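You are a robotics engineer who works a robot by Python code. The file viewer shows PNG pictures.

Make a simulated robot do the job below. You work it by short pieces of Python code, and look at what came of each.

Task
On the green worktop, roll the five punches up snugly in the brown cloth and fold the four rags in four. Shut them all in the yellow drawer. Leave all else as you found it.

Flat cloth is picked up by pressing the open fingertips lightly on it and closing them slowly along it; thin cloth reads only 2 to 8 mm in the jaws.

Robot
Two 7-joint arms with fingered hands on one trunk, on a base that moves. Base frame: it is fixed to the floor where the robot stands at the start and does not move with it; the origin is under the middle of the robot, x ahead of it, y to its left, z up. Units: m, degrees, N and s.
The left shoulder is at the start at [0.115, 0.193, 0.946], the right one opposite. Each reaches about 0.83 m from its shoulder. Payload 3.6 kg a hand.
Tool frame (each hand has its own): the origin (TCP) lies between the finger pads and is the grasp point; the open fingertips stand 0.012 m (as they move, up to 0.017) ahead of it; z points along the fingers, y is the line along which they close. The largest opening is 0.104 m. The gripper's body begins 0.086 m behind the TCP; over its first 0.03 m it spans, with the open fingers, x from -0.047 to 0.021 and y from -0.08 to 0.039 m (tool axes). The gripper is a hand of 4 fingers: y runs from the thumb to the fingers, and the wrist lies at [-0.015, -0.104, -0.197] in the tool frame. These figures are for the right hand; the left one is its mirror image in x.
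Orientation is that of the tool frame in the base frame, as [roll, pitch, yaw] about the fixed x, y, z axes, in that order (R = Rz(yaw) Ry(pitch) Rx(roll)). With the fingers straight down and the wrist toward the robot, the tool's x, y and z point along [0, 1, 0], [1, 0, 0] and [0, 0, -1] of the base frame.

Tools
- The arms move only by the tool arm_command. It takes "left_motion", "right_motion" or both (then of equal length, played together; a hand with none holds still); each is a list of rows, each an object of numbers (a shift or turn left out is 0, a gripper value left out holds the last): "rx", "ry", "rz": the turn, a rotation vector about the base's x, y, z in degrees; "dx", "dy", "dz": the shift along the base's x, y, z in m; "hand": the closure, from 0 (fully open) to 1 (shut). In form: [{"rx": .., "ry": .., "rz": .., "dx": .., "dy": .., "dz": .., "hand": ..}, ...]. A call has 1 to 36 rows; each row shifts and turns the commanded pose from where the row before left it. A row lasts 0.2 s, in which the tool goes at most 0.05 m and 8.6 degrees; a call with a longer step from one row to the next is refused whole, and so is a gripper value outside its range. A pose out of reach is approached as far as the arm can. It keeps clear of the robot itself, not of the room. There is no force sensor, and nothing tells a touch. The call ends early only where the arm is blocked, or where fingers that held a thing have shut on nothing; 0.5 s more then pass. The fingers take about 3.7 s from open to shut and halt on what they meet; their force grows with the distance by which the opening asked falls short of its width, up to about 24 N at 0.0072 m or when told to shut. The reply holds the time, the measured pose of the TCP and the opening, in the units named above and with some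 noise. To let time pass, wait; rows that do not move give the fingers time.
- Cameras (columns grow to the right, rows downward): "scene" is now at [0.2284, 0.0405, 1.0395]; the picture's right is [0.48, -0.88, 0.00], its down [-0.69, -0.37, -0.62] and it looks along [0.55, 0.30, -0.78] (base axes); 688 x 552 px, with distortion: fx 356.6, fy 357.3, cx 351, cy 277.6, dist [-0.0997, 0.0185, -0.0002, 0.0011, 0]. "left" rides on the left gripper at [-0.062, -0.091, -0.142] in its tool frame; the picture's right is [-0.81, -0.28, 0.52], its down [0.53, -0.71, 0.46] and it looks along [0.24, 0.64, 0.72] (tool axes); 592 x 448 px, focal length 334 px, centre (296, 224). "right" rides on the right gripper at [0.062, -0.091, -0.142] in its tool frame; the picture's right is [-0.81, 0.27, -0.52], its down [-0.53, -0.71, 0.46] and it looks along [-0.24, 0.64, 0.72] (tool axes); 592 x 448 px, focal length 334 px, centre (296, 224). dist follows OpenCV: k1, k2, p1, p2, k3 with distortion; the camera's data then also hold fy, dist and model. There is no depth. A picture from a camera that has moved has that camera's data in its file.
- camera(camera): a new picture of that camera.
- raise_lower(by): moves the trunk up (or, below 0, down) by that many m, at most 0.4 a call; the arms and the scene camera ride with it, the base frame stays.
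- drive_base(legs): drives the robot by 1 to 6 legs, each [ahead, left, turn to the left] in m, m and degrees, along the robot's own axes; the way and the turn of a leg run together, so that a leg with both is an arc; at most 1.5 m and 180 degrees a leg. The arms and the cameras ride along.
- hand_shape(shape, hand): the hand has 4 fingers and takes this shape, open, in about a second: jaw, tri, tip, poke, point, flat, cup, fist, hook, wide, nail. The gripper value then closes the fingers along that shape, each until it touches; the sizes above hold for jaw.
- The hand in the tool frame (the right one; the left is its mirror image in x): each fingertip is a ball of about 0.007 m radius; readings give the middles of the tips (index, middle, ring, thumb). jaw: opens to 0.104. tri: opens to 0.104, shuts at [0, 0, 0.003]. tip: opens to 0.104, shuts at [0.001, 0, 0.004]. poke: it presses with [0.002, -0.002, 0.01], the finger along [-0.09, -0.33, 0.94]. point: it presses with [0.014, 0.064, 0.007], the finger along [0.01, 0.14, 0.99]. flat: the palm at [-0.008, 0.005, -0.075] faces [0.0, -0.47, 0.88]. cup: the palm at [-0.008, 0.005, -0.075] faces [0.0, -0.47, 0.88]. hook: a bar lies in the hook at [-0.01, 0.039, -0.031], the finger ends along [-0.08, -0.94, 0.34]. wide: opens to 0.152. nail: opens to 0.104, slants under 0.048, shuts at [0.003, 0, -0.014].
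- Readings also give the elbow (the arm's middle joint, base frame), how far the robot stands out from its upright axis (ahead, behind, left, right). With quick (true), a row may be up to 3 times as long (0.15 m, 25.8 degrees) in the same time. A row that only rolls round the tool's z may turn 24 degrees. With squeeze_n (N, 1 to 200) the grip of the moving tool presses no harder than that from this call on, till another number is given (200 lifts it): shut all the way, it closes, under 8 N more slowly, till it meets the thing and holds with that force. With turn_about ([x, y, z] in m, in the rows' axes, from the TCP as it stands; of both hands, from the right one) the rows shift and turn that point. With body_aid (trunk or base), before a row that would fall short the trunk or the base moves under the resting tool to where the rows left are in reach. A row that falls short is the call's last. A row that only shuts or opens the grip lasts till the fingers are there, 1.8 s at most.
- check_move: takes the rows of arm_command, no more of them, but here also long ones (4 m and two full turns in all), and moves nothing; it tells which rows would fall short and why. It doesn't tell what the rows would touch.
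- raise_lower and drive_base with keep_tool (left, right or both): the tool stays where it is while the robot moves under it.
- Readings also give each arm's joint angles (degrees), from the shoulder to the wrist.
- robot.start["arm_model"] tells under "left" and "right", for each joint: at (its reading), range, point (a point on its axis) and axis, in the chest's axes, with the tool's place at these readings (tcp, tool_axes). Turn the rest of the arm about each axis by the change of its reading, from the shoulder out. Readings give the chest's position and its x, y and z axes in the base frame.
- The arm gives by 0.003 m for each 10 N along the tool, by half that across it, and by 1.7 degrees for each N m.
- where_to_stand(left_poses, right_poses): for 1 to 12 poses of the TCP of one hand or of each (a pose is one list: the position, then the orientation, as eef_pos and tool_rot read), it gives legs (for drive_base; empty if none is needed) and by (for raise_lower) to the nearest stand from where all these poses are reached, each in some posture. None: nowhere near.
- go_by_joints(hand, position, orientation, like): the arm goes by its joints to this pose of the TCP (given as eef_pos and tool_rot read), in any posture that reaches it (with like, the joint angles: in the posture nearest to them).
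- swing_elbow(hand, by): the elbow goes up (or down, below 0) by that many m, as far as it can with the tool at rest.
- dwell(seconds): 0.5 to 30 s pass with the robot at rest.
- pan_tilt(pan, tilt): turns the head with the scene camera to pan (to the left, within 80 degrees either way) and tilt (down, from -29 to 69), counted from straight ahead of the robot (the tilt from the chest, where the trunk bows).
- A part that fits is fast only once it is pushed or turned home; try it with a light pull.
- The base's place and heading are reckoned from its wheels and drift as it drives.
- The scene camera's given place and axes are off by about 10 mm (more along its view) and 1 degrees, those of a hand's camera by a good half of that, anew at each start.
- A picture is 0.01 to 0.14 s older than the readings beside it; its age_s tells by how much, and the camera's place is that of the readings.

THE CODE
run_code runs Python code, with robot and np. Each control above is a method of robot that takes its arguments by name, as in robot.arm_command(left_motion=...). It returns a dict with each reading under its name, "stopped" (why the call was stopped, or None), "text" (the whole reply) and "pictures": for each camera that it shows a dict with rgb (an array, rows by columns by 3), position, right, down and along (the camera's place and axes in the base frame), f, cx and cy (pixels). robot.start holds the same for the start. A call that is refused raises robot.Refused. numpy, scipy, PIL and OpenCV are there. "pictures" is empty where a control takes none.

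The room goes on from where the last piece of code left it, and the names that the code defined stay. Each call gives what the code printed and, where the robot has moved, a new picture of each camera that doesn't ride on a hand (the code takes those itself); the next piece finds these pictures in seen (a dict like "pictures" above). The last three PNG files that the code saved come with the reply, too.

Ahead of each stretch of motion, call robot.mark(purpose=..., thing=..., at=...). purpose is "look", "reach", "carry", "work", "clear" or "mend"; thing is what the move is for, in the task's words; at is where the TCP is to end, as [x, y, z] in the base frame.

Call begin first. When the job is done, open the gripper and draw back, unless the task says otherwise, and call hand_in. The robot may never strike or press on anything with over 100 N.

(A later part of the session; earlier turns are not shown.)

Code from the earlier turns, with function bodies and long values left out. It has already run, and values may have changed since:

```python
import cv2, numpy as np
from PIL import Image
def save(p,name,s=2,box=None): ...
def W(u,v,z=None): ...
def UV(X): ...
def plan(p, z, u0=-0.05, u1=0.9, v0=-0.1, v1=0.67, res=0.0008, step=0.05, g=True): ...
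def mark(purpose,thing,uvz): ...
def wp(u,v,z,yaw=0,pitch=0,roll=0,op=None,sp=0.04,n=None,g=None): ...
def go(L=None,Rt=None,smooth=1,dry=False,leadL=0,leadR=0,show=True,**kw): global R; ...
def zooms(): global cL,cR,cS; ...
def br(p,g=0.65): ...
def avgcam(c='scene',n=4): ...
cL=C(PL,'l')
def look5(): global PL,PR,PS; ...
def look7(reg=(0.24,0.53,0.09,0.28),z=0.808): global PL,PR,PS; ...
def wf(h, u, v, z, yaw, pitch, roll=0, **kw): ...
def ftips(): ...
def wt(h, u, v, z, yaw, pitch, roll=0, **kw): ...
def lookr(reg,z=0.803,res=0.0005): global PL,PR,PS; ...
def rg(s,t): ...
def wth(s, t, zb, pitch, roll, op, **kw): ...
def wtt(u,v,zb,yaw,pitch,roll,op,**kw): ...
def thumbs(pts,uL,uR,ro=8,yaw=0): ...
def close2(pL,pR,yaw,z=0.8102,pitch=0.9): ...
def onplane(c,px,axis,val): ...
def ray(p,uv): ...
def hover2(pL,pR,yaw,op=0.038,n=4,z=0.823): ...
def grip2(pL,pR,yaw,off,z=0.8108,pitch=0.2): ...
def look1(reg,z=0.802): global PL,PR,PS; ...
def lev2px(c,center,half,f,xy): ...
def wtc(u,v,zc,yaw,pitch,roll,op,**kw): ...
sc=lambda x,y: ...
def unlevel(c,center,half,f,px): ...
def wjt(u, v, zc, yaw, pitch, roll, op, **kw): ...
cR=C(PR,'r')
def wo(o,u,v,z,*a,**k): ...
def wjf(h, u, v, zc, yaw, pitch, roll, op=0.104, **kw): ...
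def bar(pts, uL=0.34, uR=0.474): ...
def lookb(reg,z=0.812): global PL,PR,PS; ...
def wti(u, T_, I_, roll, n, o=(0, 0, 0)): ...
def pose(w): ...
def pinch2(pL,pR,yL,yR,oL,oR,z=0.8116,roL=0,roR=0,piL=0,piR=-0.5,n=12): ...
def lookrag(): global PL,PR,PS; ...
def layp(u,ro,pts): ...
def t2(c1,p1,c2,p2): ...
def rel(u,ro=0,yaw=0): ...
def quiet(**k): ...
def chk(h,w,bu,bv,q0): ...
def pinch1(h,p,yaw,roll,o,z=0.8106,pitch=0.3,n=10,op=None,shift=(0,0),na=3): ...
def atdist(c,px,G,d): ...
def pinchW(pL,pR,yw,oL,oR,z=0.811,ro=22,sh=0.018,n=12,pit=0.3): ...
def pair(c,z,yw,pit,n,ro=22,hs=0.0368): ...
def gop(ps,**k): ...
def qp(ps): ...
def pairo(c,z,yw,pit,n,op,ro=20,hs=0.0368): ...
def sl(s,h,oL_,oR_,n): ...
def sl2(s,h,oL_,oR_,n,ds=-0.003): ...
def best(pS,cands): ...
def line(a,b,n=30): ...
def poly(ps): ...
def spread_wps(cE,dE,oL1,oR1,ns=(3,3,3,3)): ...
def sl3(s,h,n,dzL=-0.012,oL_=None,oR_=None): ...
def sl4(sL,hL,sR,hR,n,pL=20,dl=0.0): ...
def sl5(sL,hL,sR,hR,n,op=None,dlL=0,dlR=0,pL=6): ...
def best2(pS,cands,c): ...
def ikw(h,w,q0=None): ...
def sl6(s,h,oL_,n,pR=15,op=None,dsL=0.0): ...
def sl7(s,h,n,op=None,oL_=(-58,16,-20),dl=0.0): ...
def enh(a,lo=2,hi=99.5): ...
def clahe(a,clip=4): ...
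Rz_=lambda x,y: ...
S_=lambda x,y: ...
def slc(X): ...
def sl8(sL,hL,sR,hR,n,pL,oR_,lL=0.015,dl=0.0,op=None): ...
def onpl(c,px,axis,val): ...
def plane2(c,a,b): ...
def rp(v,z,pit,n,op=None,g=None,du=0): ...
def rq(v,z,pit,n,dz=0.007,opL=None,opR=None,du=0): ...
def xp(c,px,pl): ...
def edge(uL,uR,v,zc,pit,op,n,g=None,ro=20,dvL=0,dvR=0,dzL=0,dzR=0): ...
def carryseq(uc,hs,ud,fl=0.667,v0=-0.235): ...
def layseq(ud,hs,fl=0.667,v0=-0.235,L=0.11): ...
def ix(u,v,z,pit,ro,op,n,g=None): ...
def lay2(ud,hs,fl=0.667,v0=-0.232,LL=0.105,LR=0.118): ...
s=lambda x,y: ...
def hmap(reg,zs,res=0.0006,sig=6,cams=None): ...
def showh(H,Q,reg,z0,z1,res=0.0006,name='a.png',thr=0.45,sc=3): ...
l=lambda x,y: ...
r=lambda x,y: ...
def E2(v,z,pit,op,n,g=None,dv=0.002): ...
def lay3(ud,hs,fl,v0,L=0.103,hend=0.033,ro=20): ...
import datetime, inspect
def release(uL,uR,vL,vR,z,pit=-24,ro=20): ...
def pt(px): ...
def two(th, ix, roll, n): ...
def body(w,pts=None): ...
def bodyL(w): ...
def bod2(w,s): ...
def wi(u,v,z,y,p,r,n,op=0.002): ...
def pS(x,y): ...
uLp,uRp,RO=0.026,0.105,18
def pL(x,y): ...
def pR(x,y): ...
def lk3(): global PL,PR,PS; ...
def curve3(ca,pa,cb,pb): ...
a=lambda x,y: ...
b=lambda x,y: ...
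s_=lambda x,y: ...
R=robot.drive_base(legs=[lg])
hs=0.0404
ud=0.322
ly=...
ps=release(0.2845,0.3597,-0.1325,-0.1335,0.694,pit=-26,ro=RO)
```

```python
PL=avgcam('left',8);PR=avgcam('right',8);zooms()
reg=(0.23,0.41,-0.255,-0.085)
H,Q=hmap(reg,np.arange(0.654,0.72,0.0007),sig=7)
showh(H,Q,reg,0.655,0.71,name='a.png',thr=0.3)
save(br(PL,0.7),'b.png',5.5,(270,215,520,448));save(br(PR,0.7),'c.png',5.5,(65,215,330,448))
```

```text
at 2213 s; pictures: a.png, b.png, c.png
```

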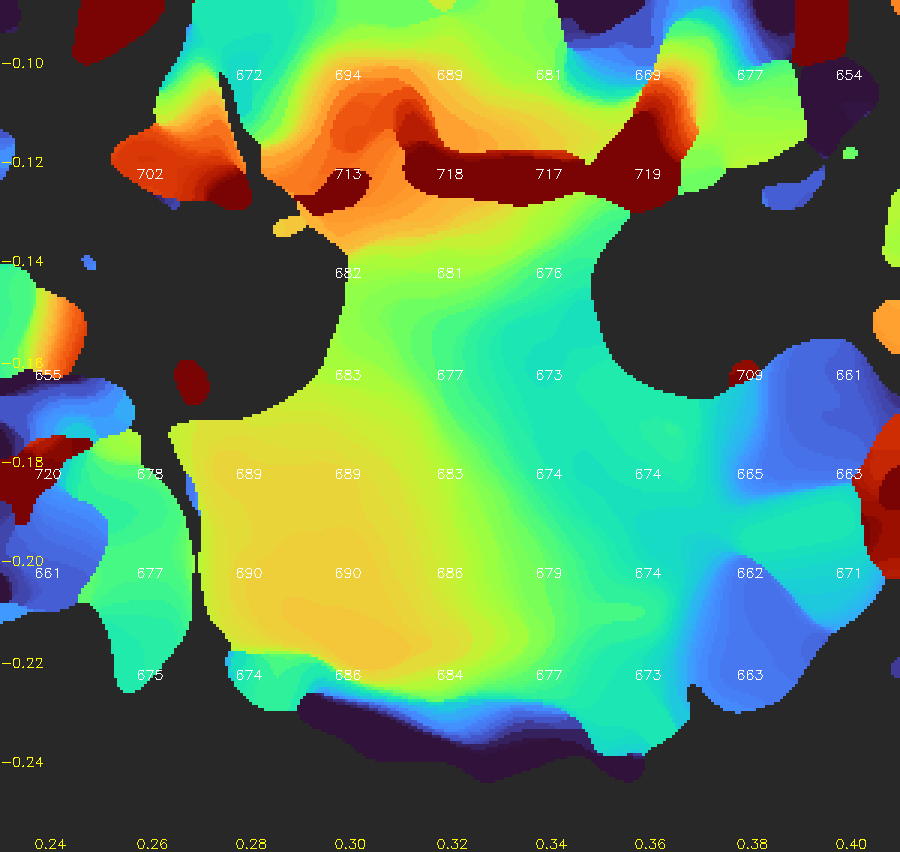

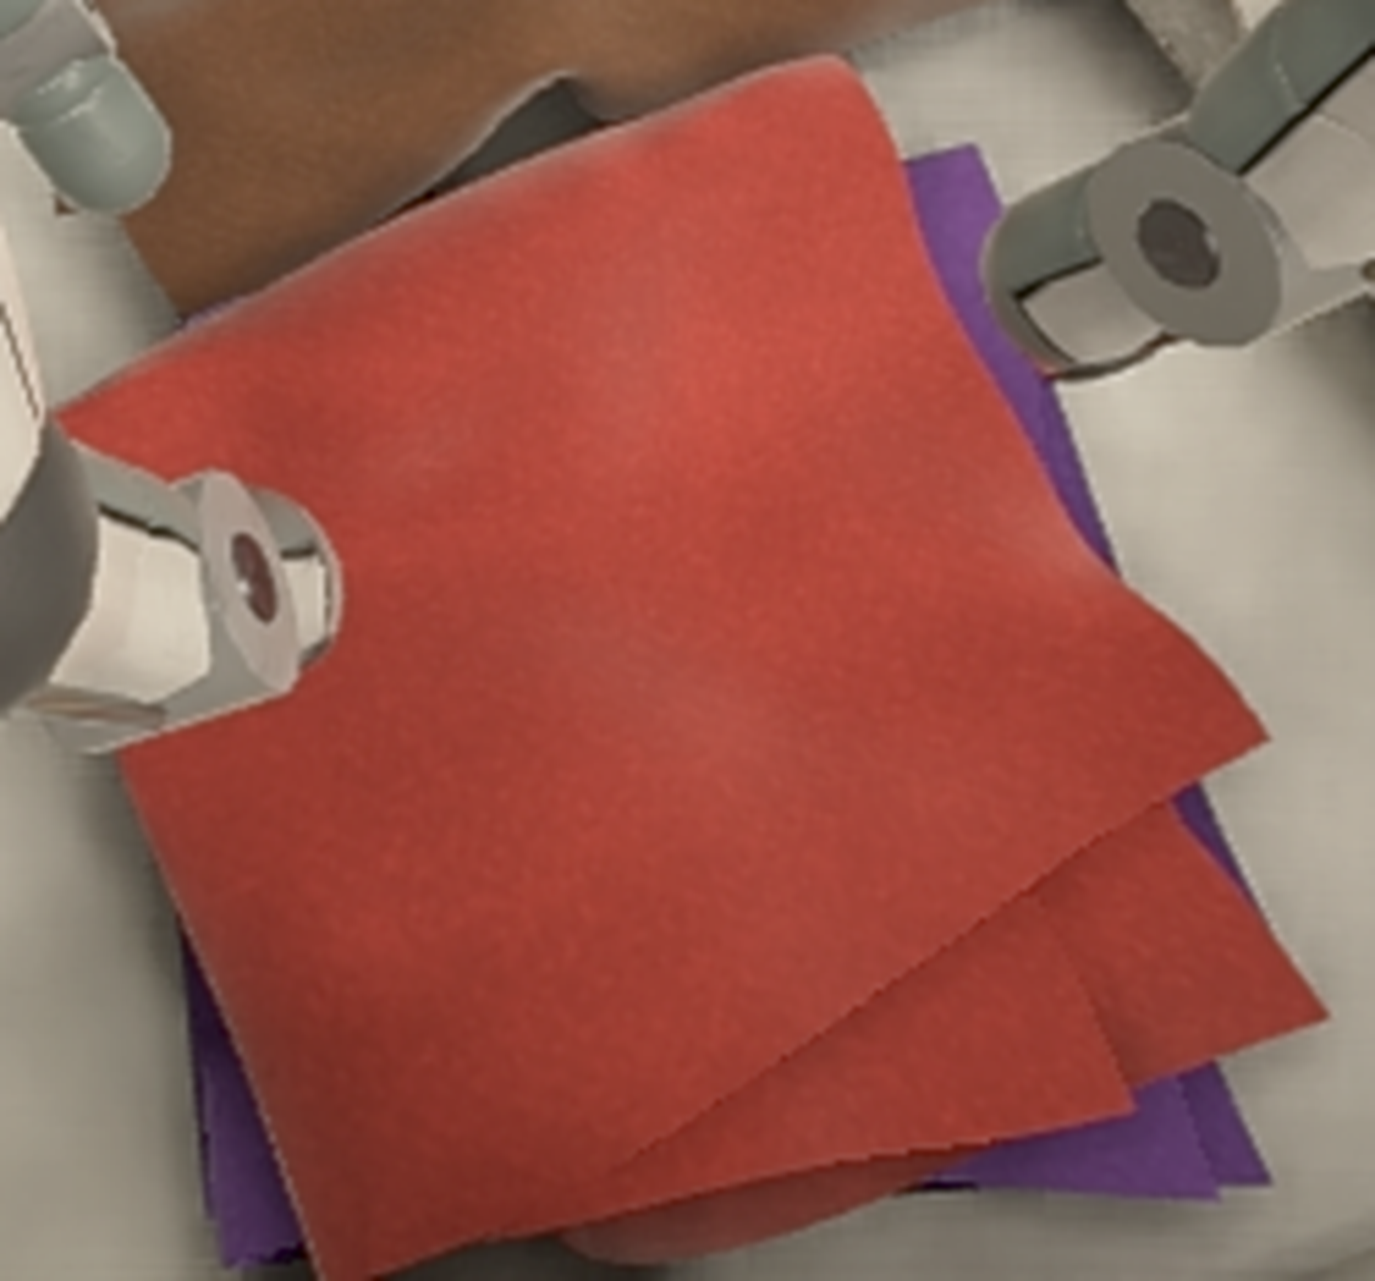

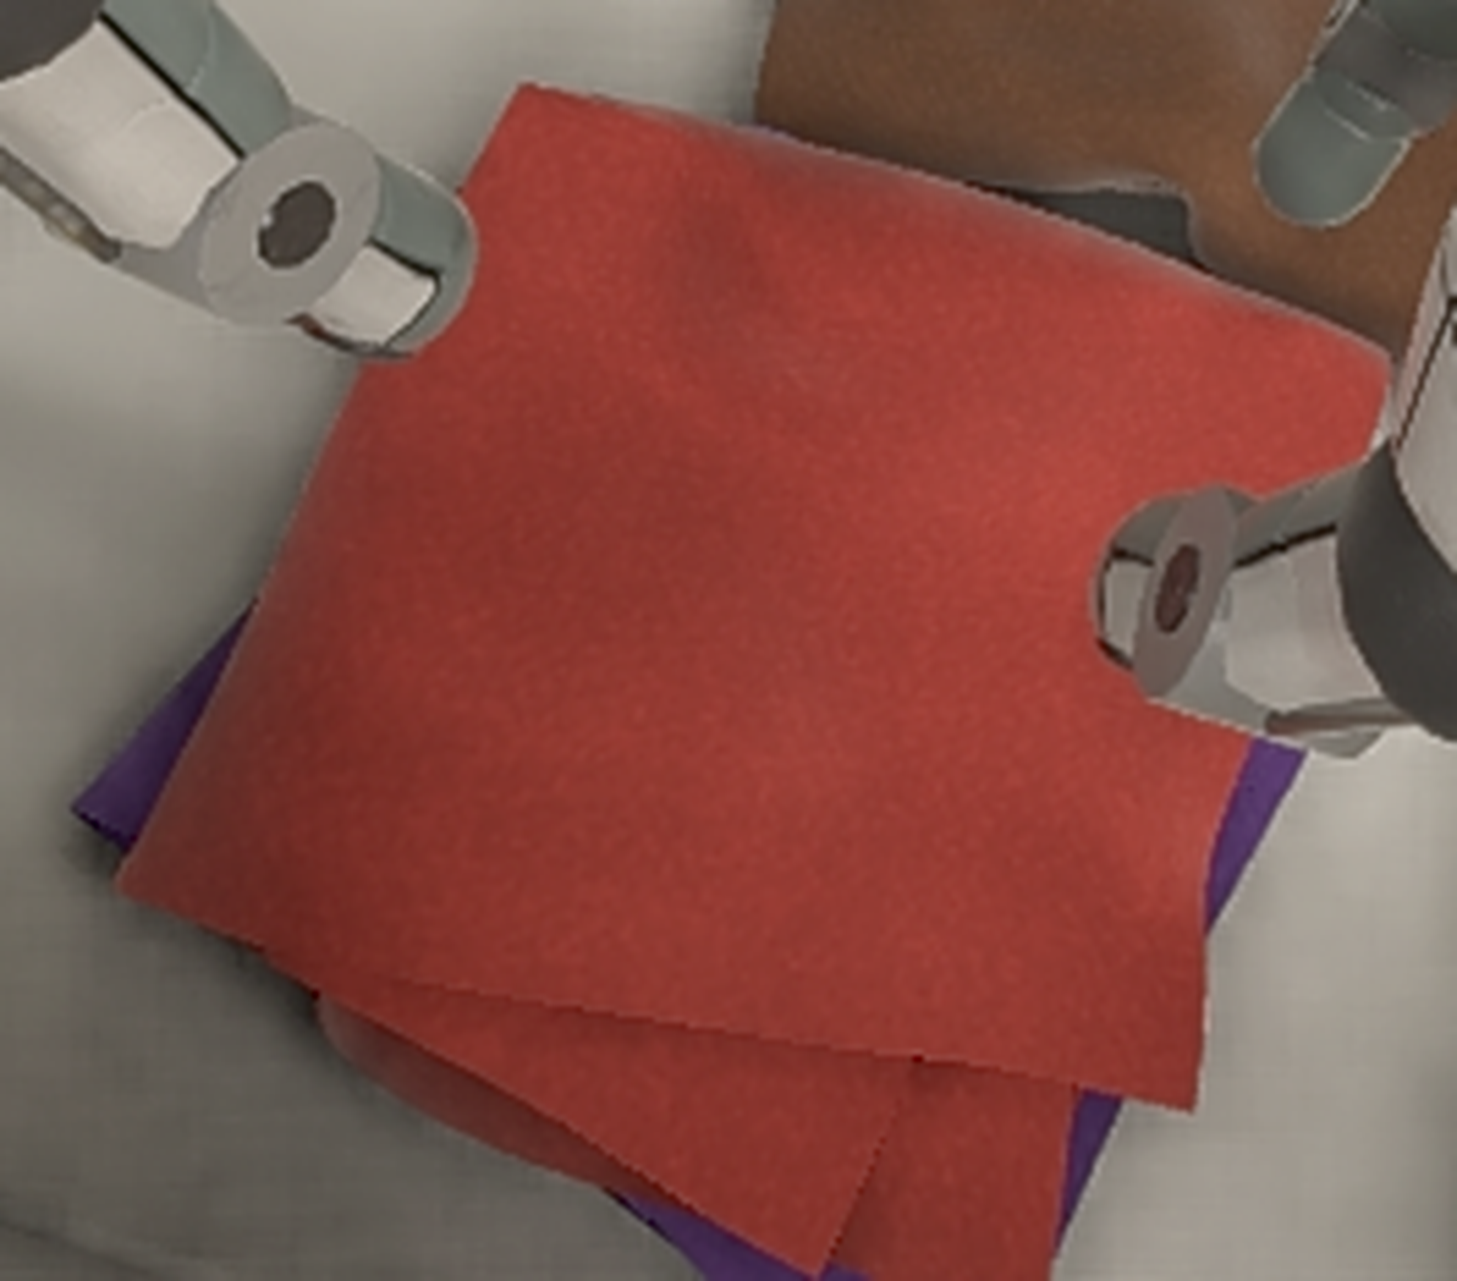

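```python
a=lambda x,y:(270+x/5.5,215+y/5.5);b=lambda x,y:(65+x/5.5,215+y/5.5)
A_=t2(cL,a(1270,738),cR,b(1196,1112));B_=t2(cL,a(1135,1110),cR,b(820,1279));print(A_,B_,np.linalg.norm(A_[0]-B_[0]))
print('C',onpl(cL,a(1328,1018),2,0.666),'left hem',t2(cL,a(335,1290),cR,b(115,888)))
print('purple c2,c1',onpl(cL,a(1272,1183),2,0.662),onpl(cL,a(1218,1195),2,0.665))
PS=avgcam('scene',8);zooms()
save(br(PS,0.75),'a.png',7,(305,385,515,500))
```

```text
(array([ 0.394, -0.203,  0.666]), 0.0005) (array([ 0.355, -0.234,  0.671]), 0.0004) 0.05006995106848021
C [ 0.3819 -0.2329  0.666 ] left hem (array([ 0.259, -0.221,  0.679]), 0.0006)
purple c2,c1 [ 0.3674 -0.2465  0.662 ] [ 0.3603 -0.2452  0.665 ]
at 2213 s; pictures: a.png
```

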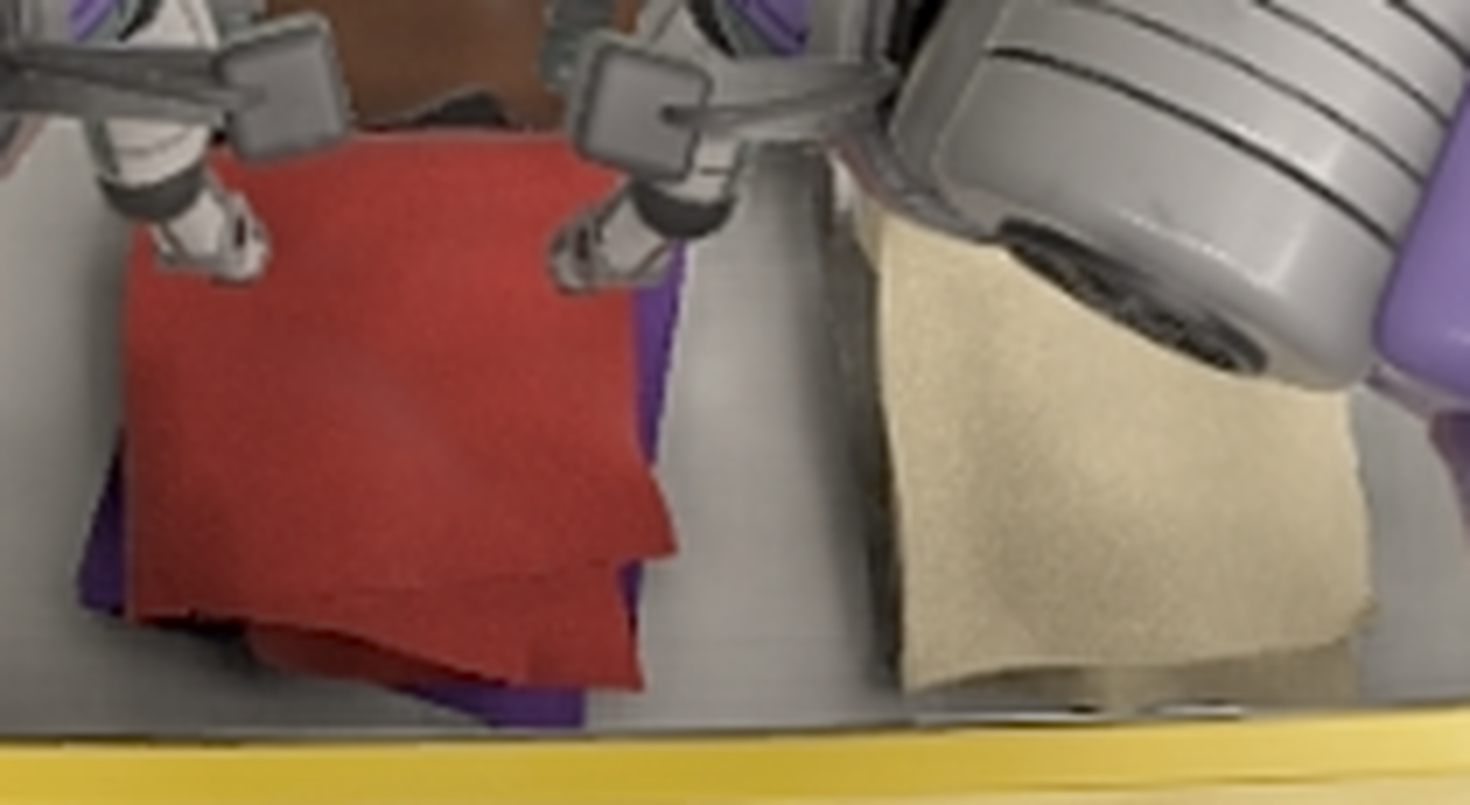

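```python
L_=[wi(0.305,-0.17,0.738,-24,-15,22,4,0.018),wi(0.338,-0.225,0.692,-48,-17,26,4)]
R_=[wi(0.374,-0.158,0.728,15,-16,-22,4,0.018),wi(0.388,-0.194,0.684,30,-21,-26,4)]
L2=[wi(0.338,-0.225,0.676,-48,-17,26,3),wi(0.338,-0.225,0.676,-48,-17,26,6)];R2=[wi(0.388,-0.194,0.666,30,-21,-26,3),wi(0.376,-0.206,0.670,30,-21,-26,6)]
print(quiet(L=L_+L2,Rt=R_+R2));print(bod2(L2[-1],-1));print(bod2(R2[-1],1))
```

```text
(True, 'rows 17 in reach\n')
{'b1': [0.288, -0.242, 0.785], 'b2': [0.255, -0.19, 0.75], 'th': [0.288, -0.241, 0.736], 'ip': [0.309, -0.242, 0.7], 'cam': [0.297, -0.251, 0.856], 'ring': [0.329, -0.169, 0.693], 'dip': [0.345, -0.211, 0.684]}
{'b1': [0.414, -0.231, 0.782], 'b2': [0.463, -0.194, 0.747], 'th': [0.416, -0.233, 0.733], 'ip': [0.397, -0.229, 0.697], 'cam': [0.401, -0.233, 0.853], 'ring': [0.401, -0.154, 0.684], 'dip': [0.373, -0.19, 0.677]}
at 2213 s; pictures: scene
```

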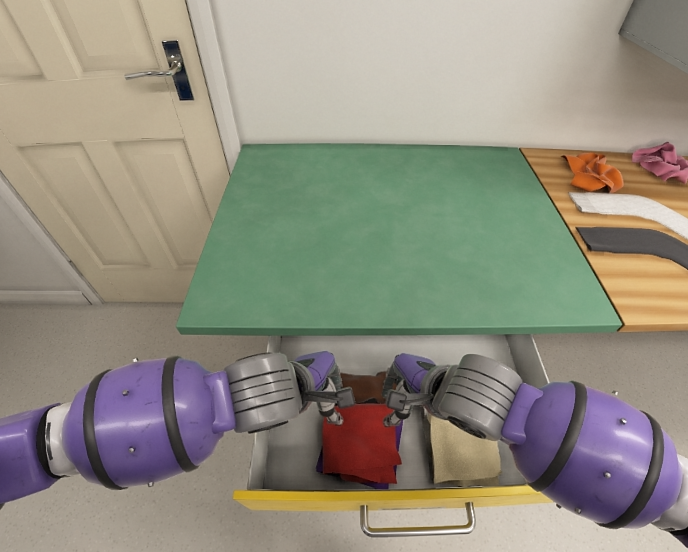

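```python
R_=[wi(0.374,-0.158,0.728,15,-14,-22,4,0.018),wi(0.388,-0.194,0.683,30,-16,-26,4)]
mark('reach','red rag',(0.39,-0.2,0.69))
go(L=L_,Rt=R_,squeeze_n=7);ftips()
lookr((0.30,0.42,-0.26,-0.15),z=0.669,res=0.00025)
```

```text
left uvz [ 0.3328 -0.2282  0.6972] ypr [-47.9 -16.8  26. ] open 0.0 tip q [ 63.  27. -96.  90.  58. -38.  31.] elb [-0.01 -0.27  1.02]
right uvz [ 0.3925 -0.2     0.688 ] ypr [ 30.  -16.  -26.1] open 0.0 tip q [ 46.  46. -74.  94.  60. -34.  23.] elb [ 0.69 -0.36  1.03]
t 2215.7 base [ 0.2911 -0.515 ] 0.1 chest [ 0.2914 -0.4864  1.2491]
 err left [ 0.8  0.2 -0.1] tips z [0.687  0.7326 0.7326 0.6894]
 err right [-0.3 -0.9 -0.2] tips z [0.6769 0.7226 0.7233 0.6803]
left [[0.3366, -0.2286, 0.694], [0.3192, -0.199, 0.7396], [0.3053, -0.1878, 0.7396], [0.3282, -0.2342, 0.6964]]
right [[0.3885, -0.199, 0.6839], [0.4142, -0.1781, 0.7296], [0.4311, -0.1709, 0.7303], [0.3952, -0.2069, 0.6873]]
at 2216 s; pictures: scene, a.png, b.png, c.png
```

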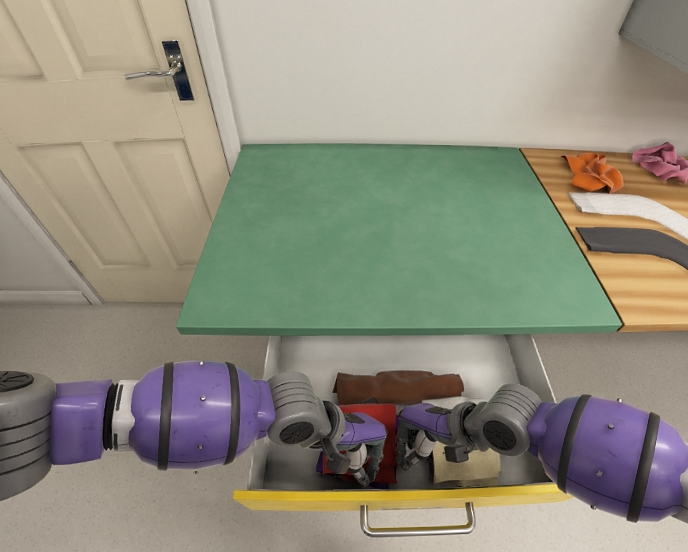

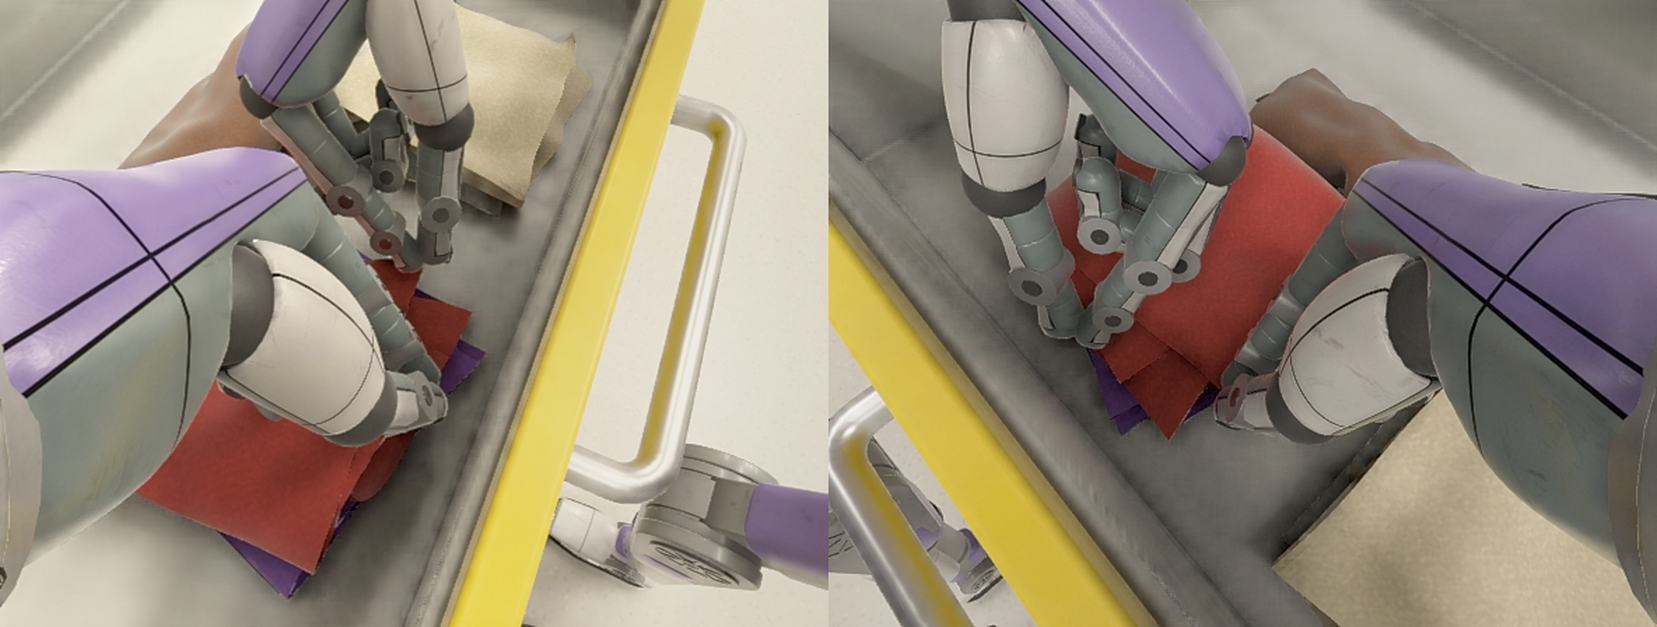

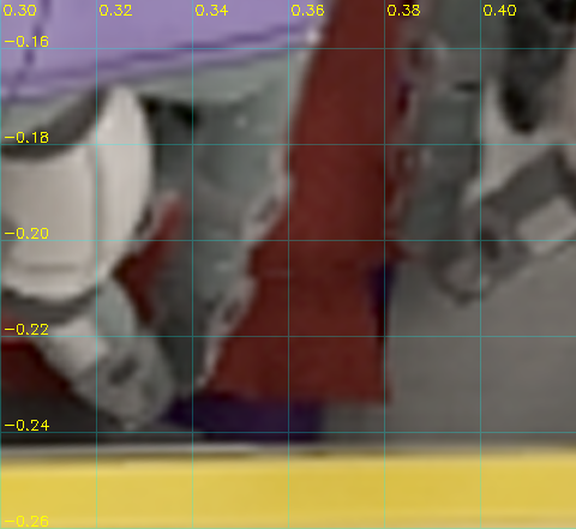

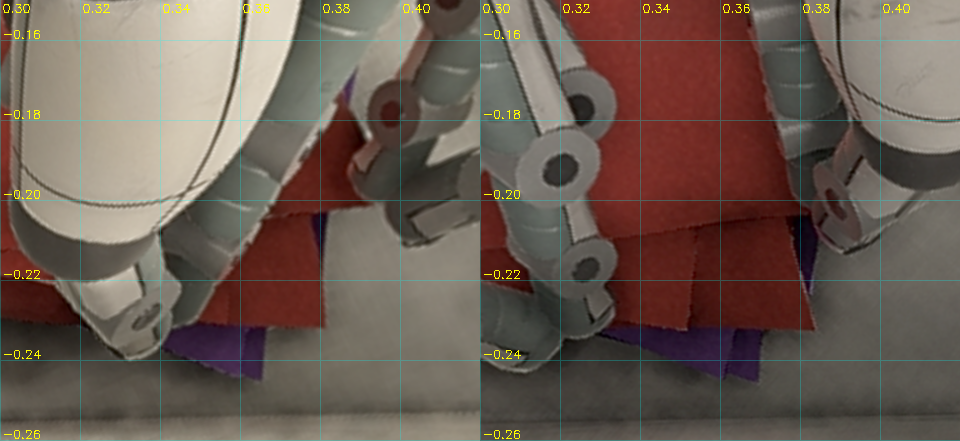

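```python
mark('work','red rag',(0.379,-0.208,0.675))
L2=[wi(0.341,-0.2215,0.6745,-48,-17,26,3),wi(0.341,-0.2215,0.6745,-48,-17,26,8)]
R2=[wi(0.386,-0.190,0.6665,30,-16,-26,3),wi(0.386,-0.190,0.6665,30,-16,-26,2),wi(0.381,-0.196,0.6685,30,-16,-26,3),wi(0.375,-0.203,0.6705,30,-16,-26,3)]
print(quiet(L=L2,Rt=R2))
go(L=L2,Rt=R2,smooth=0,squeeze_n=7);ftips()
PL,PR=robot.camera(camera='left')['pictures']['left'],robot.camera(camera='right')['pictures']['right'];zooms()
save(np.hstack([br(PL)['rgb'],br(PR)['rgb']]),'a.png',1.5)
Image.fromarray(np.hstack([plan(br(c,0.7),0.669,0.30,0.42,-0.26,-0.15,res=0.00025,step=0.02) for c in (cL,cR)])).save('c.png')
```

```text
(True, 'rows 11 in reach\n')
left uvz [ 0.3355 -0.225   0.68  ] ypr [-47.9 -16.8  26. ] open 0.0 tip q [ 62.  24. -96.  85.  59. -36.  28.] elb [-0.   -0.27  1.02]
right uvz [ 0.3804 -0.209   0.6756] ypr [ 30.  -16.  -26.1] open 0.0 tip q [ 44.  44. -73.  93.  57. -34.  24.] elb [ 0.68 -0.36  1.02]
t 2218.4 base [ 0.2911 -0.515 ] 0.1 chest [ 0.2915 -0.4865  1.2491]
 err left [ 0.5 -0.1  0.2] tips z [0.6702 0.72   0.7211 0.672 ]
 err right [ 0.6 -0.9 -0.1] tips z [0.6663 0.7164 0.7168 0.6671]
left [[0.3395, -0.2271, 0.6772], [0.322, -0.1924, 0.727], [0.3084, -0.1803, 0.7281], [0.3303, -0.2303, 0.679]]
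right [[0.3751, -0.2106, 0.6733], [0.4033, -0.1832, 0.7234], [0.4197, -0.1753, 0.7238], [0.3838, -0.2156, 0.6741]]
at 2220 s; pictures: scene, a.png, c.png
```

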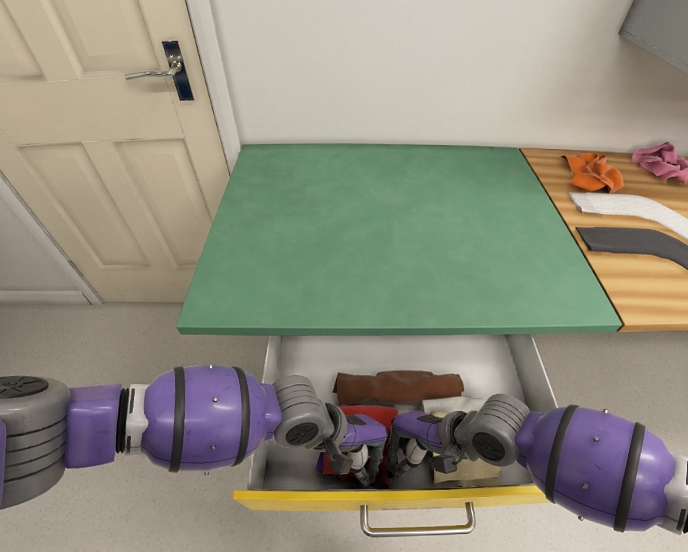

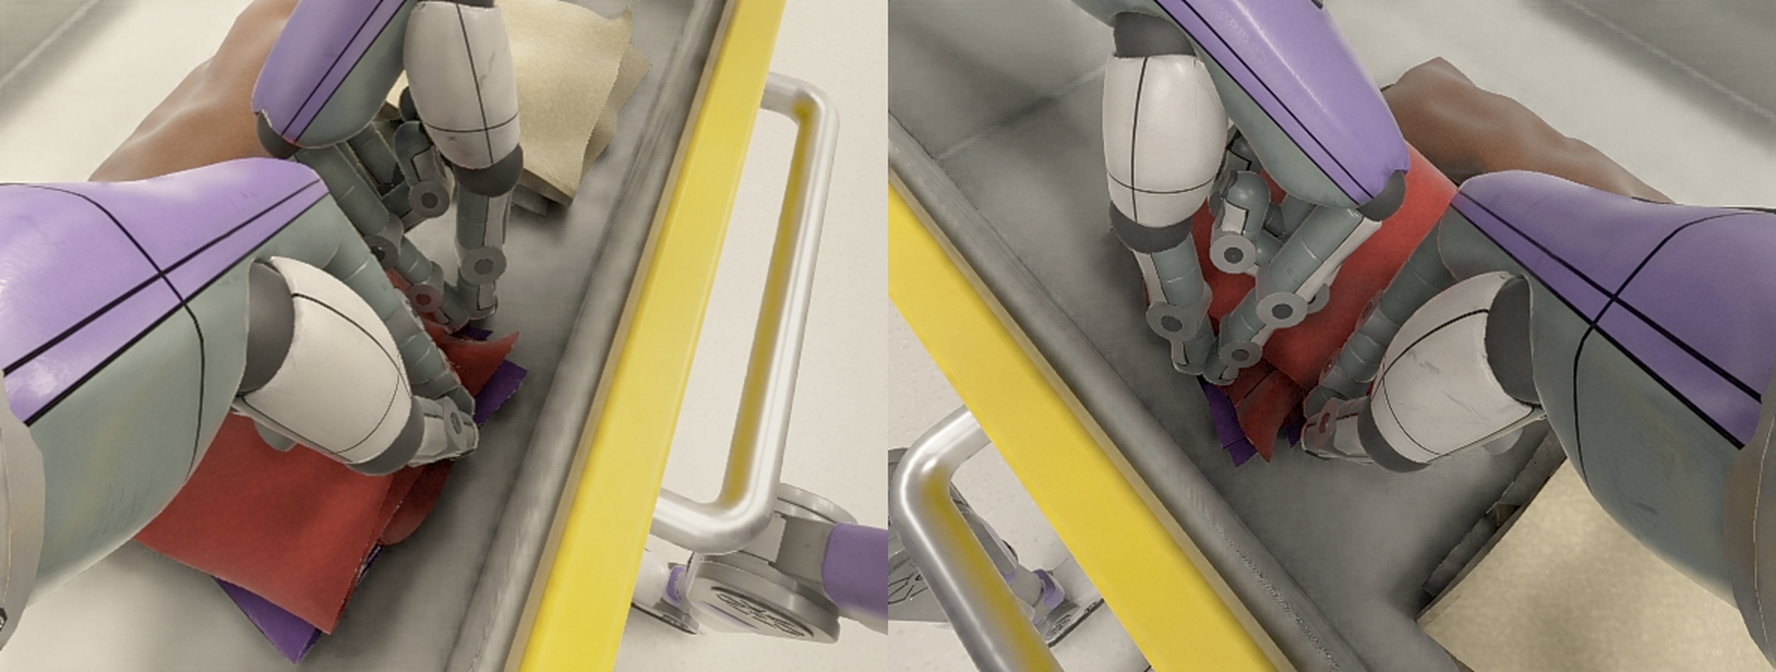

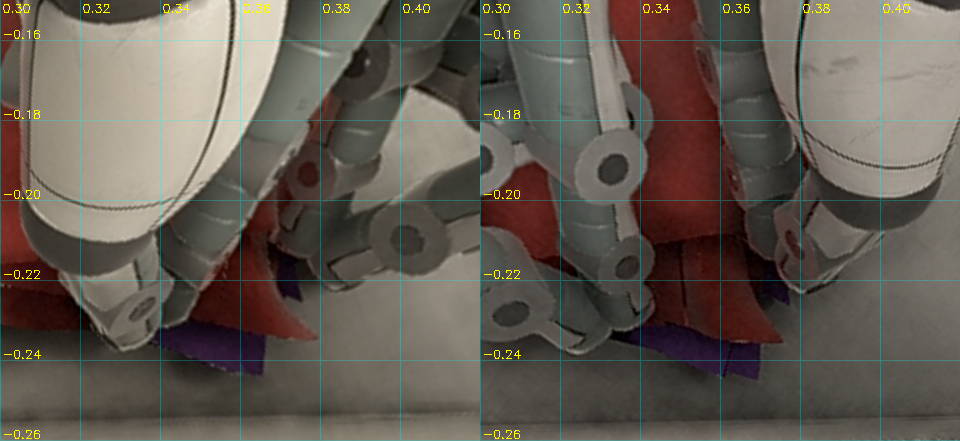

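```python
mark('clear','red rag',(0.28,-0.155,0.79))
pe=pairo((0.322,-0.155),0.788,0,-4,4,0.044,20,0.042)
L_=[wi(0.341,-0.2215,0.686,-48,-17,26,2),wi(0.339,-0.215,0.700,-44,-17,26,3,0.016),wi(0.308,-0.18,0.745,-25,-13,23,3,0.03),pe[0]]
R_=[wi(0.377,-0.202,0.683,30,-16,-26,2),wi(0.379,-0.200,0.698,29,-16,-26,3,0.016),wi(0.372,-0.170,0.743,16,-12,-23,3,0.03),pe[1]]
print(quiet(L=L_,Rt=R_))
go(L=L_,Rt=R_,squeeze_n=7);ftips()
lookr((0.22,0.42,-0.26,-0.08),z=0.672,res=0.0004)
```

```text
(True, 'rows 12 in reach\n')
left uvz [ 0.28   -0.1553  0.788 ] ypr [ 0.2 -3.9 20.5] open 0.0409 tip q [ 46.  38. -74. 118.   5. -63.  89.] elb [-0.07 -0.35  1.01]
right uvz [ 0.3645 -0.1555  0.788 ] ypr [ -0.1  -4.  -20.2] open 0.0426 tip q [ 31.  44. -54. 121.  10. -57.  74.] elb [ 0.68 -0.41  1.01]
t 2224.3 base [ 0.2911 -0.515 ] 0.1 chest [ 0.2914 -0.4863  1.2487]
 err left [-0.  -0.3  0. ] tips z [0.7753 0.8231 0.8237 0.7809]
 err right [ 0.5 -0.5  0. ] tips z [0.7753 0.8227 0.8248 0.7802]
left [[0.281, -0.1267, 0.7823], [0.2562, -0.1561, 0.8301], [0.2376, -0.1593, 0.8307], [0.2816, -0.1857, 0.7879]]
right [[0.3628, -0.1271, 0.7823], [0.3902, -0.1569, 0.8297], [0.4074, -0.1591, 0.8318], [0.3624, -0.1846, 0.7872]]
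at 2224 s; pictures: scene, a.png, b.png, c.png
```

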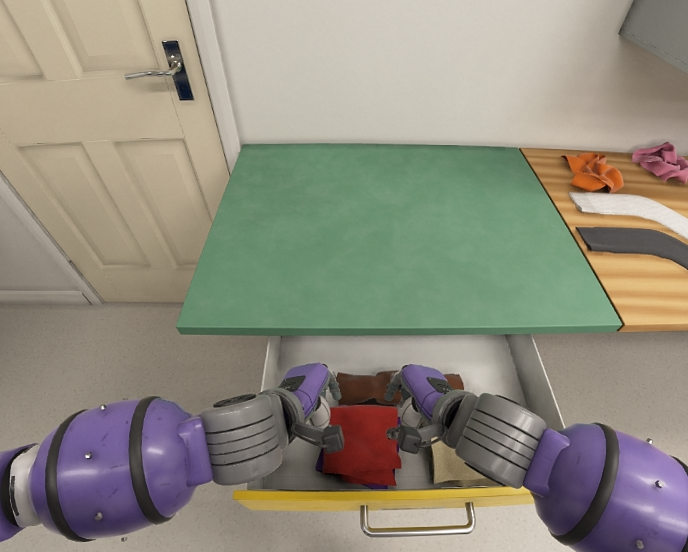

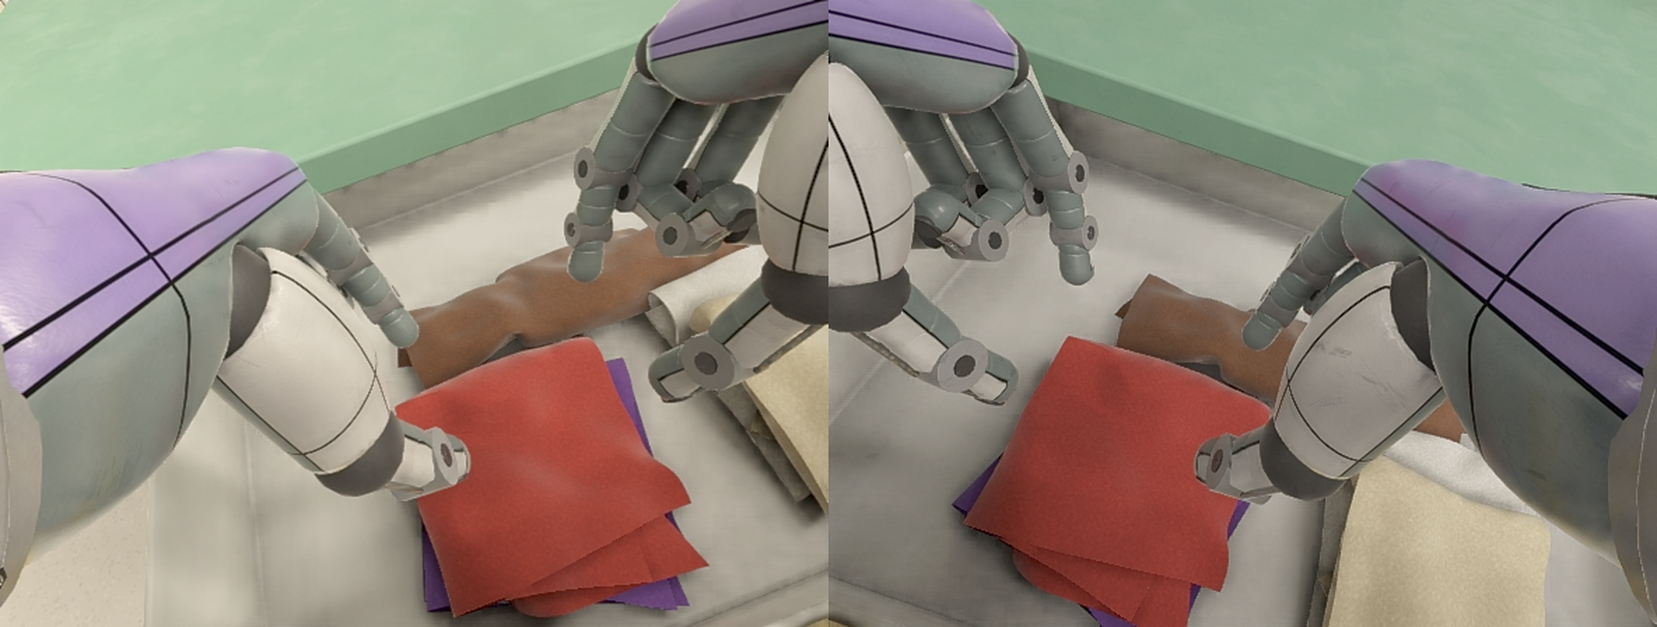

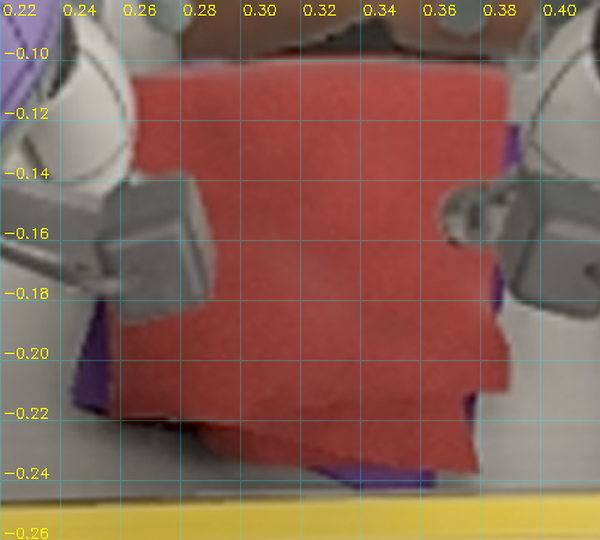

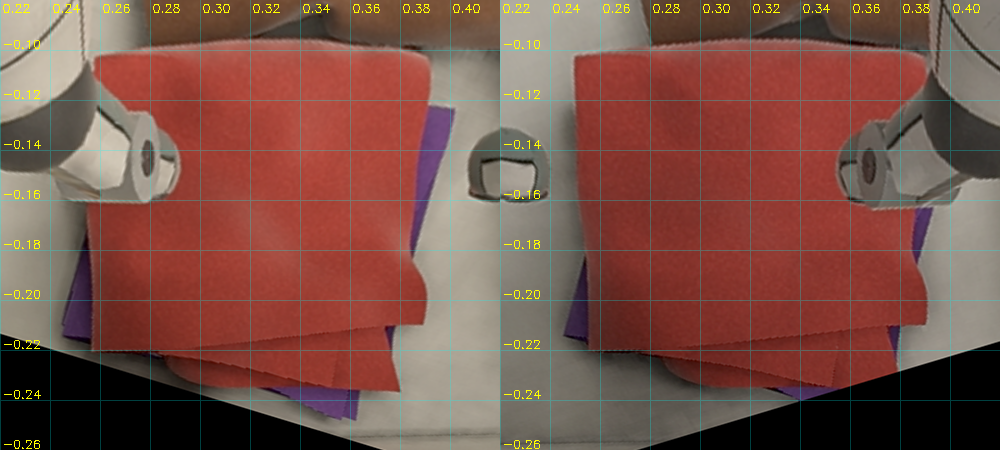

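```python
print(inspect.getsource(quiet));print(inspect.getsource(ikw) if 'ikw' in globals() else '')
print({k:v for k,v in R.items() if k not in ('pictures','text') and 'out' in k or 'stand' in k})
def push_path(u,yaw0,p0,ro0,z0=0.705,z1=0.688,p1=60,yaw1=0,ro1=0):
    pre=[wp(0.45,-0.22,0.805,yaw0/2,p0/2,(ro0-20)/2,op=0.02,n=3),wp(u,-0.315,0.795,yaw0,p0,ro0,op=0.002,n=3),wp(u,-0.318,z0+0.01,yaw0,p0,ro0,op=0.002,n=3)]
    pu=[wp(u,-0.305+s*0.325,z0+(z1-z0)*min(1,s*1.4),yaw0+(yaw1-yaw0)*s,p0+(p1-p0)*min(1,s*1.3),ro0+(ro1-ro0)*s,op=0.002,n=2) for s in np.linspace(0,1,7)]
    return pre,pu
Lr=[wp(0.22,-0.16,0.83,0,5,15,op=0.07,n=3),wp(0.13,-0.17,0.87,0,15,10,op=0.104,n=4)]
for u,y0,p0,r0 in [(0.53,0,20,0),(0.53,15,25,-10),(0.55,0,35,0),(0.58,0,45,0),(0.60,0,55,0),(0.52,25,35,0),(0.51,0,15,-15)]:
    pre,pu=push_path(u,y0,p0,r0)
    print(u,y0,p0,r0,quiet(L=Lr,Rt=pre+pu))
```

```text
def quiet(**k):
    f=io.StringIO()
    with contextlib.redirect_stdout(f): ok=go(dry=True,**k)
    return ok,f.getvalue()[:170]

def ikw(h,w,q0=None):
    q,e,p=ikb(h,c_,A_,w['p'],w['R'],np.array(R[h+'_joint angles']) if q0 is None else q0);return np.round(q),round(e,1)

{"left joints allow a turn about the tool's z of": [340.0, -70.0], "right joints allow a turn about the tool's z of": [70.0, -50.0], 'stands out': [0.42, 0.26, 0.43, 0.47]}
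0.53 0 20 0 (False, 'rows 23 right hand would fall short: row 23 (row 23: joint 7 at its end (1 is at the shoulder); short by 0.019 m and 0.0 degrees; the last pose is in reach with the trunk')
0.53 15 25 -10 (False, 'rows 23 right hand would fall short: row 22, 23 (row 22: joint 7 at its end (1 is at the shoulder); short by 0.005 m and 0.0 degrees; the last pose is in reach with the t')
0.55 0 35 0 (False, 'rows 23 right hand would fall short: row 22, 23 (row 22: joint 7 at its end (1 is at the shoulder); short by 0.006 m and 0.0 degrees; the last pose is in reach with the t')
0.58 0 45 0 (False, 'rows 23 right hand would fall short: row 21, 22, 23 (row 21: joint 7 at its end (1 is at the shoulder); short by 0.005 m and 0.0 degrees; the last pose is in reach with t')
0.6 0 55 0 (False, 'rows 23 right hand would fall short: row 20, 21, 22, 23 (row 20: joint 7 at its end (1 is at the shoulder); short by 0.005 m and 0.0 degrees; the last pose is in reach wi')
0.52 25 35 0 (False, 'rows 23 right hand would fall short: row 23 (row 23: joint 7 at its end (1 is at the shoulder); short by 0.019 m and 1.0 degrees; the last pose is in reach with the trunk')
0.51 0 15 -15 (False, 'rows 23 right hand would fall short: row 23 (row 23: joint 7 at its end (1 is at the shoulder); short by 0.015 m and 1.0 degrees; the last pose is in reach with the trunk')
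at 2224 s; pictures: scene
```

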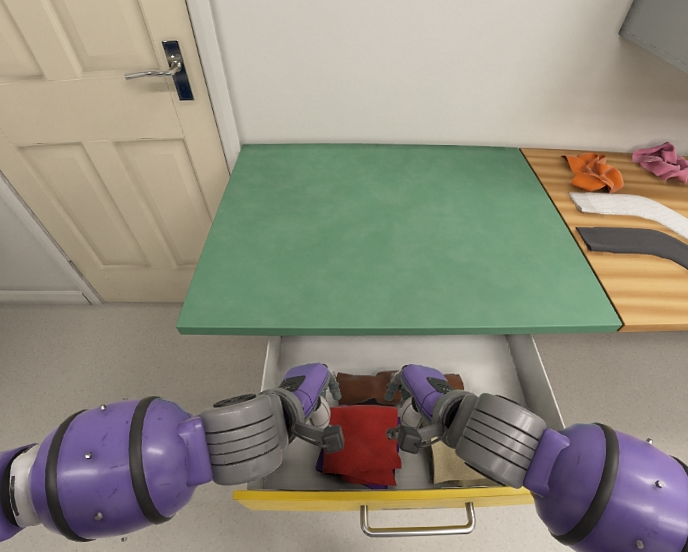

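```python
def slabclear(w,open_=0.0):
    # smallest distance from hand points to the slab (v>-0.012,z>0.772)
    pts=[[x,y,z] for x in (-0.047,0.024) for y,z in [(0.044,-0.03),(0.043,-0.055),(0.041,-0.08),(0.039,-0.10),(0.03,-0.129)]]+[[0.075,-0.08,-0.13]]
    X=np.array([UV(w['p']+w['R']@np.array(p)) for p in pts])
    dv=-0.012-X[:,1];dz=0.772-X[:,2]
    d=np.where((dv>0)&(dz>0),np.hypot(dv,dz),np.maximum(dv,dz));return round(float(d.min()),3)
for u,p1,y1,r1,z1 in [(0.51,55,0,0,0.68),(0.51,52,0,0,0.675),(0.51,50,0,0,0.672),(0.51,58,-15,-15,0.683),(0.51,58,15,0,0.683),(0.51,58,15,15,0.683),(0.51,58,0,-15,0.683),(0.51,55,-25,-20,0.683),(0.51,55,20,0,0.683)]:
    pre,pu=push_path(u,0,20,-5,p1=p1,yaw1=y1,ro1=r1,z1=z1)
    pu[-1]['p']=W(u,0.025,z1)
    ok,t=quiet(L=Lr,Rt=pre+pu);print(u,p1,y1,r1,z1,ok,t[37:140].strip(),slabclear(pu[-1]))
```

```text
0.51 55 0 0 0.68 True  0.013
0.51 52 0 0 0.675 True  0.015
0.51 50 0 0 0.672 True  0.016
0.51 58 -15 -15 0.683 False row 23 (row 23: the arm is stretched; short by 0.019 m and 0.0 degrees; the last pose is in reach with 0.014
0.51 58 15 0 0.683 False row 22, 23 (row 22: the arm is stretched; short by 0.004 m and 0.0 degrees; the last pose is in reach w 0.012
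0.51 58 15 15 0.683 False row 23 (row 23: joint 7 at its end (1 is at the shoulder); short by 0.013 m and 0.0 degrees; the last p 0.011
0.51 58 0 -15 0.683 False row 22, 23 (row 22: the arm is stretched; short by 0.009 m and 0.0 degrees; the last pose is in reach w 0.016
0.51 55 -25 -20 0.683 True  0.009
0.51 55 20 0 0.683 False row 23 (row 23: the arm is stretched; short by 0.024 m and 1.0 degrees; the last pose is in reach with 0.003
at 2224 s; pictures: scene
```

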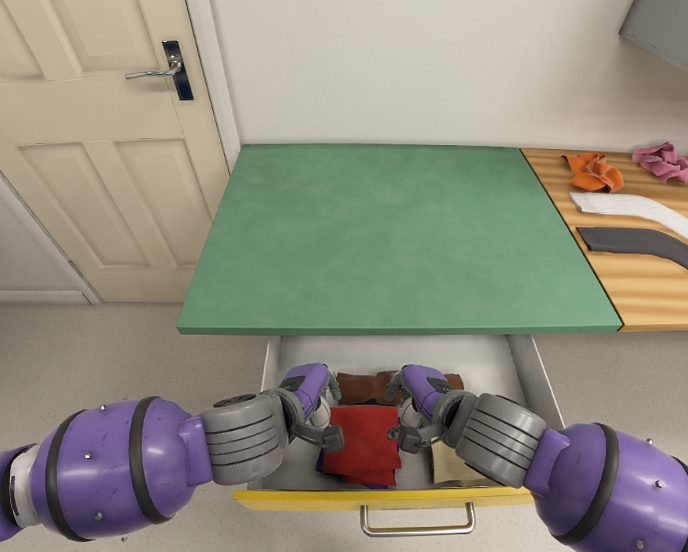

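```python
U=0.522
pre,pu=push_path(U,0,20,-5,p1=52,z1=0.677);pu[-1]['p']=W(U,0.025,0.677)
for w in pre[1:]+pu: w['g']=1
pre[0]=wp(0.44,-0.215,0.812,0,6,-14,op=0.026,n=3);pre[1]['p']=W(U-0.01,-0.312,0.80);pre[1]['g']=float(1-0.01/0.104)
print(quiet(L=Lr,Rt=pre+pu),slabclear(pu[-1]))
mark('reach','yellow drawer',(U,-0.318,0.715))
go(L=Lr,Rt=pre,squeeze_n=20);ftips()
PS=avgcam('scene',6);PL=avgcam('left',3);PR=avgcam('right',3);zooms()
save(br(PS,0.8),'a.png',4,(225,320,600,545));save(np.hstack([br(PL)['rgb'],br(PR)['rgb']]),'b.png',1.4)
```

```text
(True, 'rows 23 in reach\n') 0.013
left uvz [ 0.1309 -0.1707  0.8697] ypr [-0.1 15.   9.9] open 0.1041 tip q [ 38.  68. -70. 140. -18. -62.  95.] elb [-0.18 -0.42  1.11]
right uvz [ 0.5227 -0.3191  0.714 ] ypr [ 0.  20.1 -5.1] open 0.0 tip q [-13.  58. -50. 112. -77. -50. 126.] elb [ 0.74 -0.56  1.08]
t 2226.5 base [ 0.2911 -0.515 ] 0.1 chest [ 0.2914 -0.486   1.248 ]
 err left [ 0.9 -0.7 -0.3] tips z [0.8757 0.9058 0.9087 0.8454]
 err right [ 0.7 -1.1 -1. ] tips z [0.7045 0.7494 0.7546 0.7021]
left [[0.1317, -0.1144, 0.8827], [0.1151, -0.1859, 0.9128], [0.0969, -0.1899, 0.9157], [0.1316, -0.2286, 0.8524]]
right [[0.5196, -0.3144, 0.7115], [0.5367, -0.3392, 0.7564], [0.5528, -0.3435, 0.7616], [0.5226, -0.3258, 0.7091]]
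at 2226 s; pictures: scene, a.png, b.png
```

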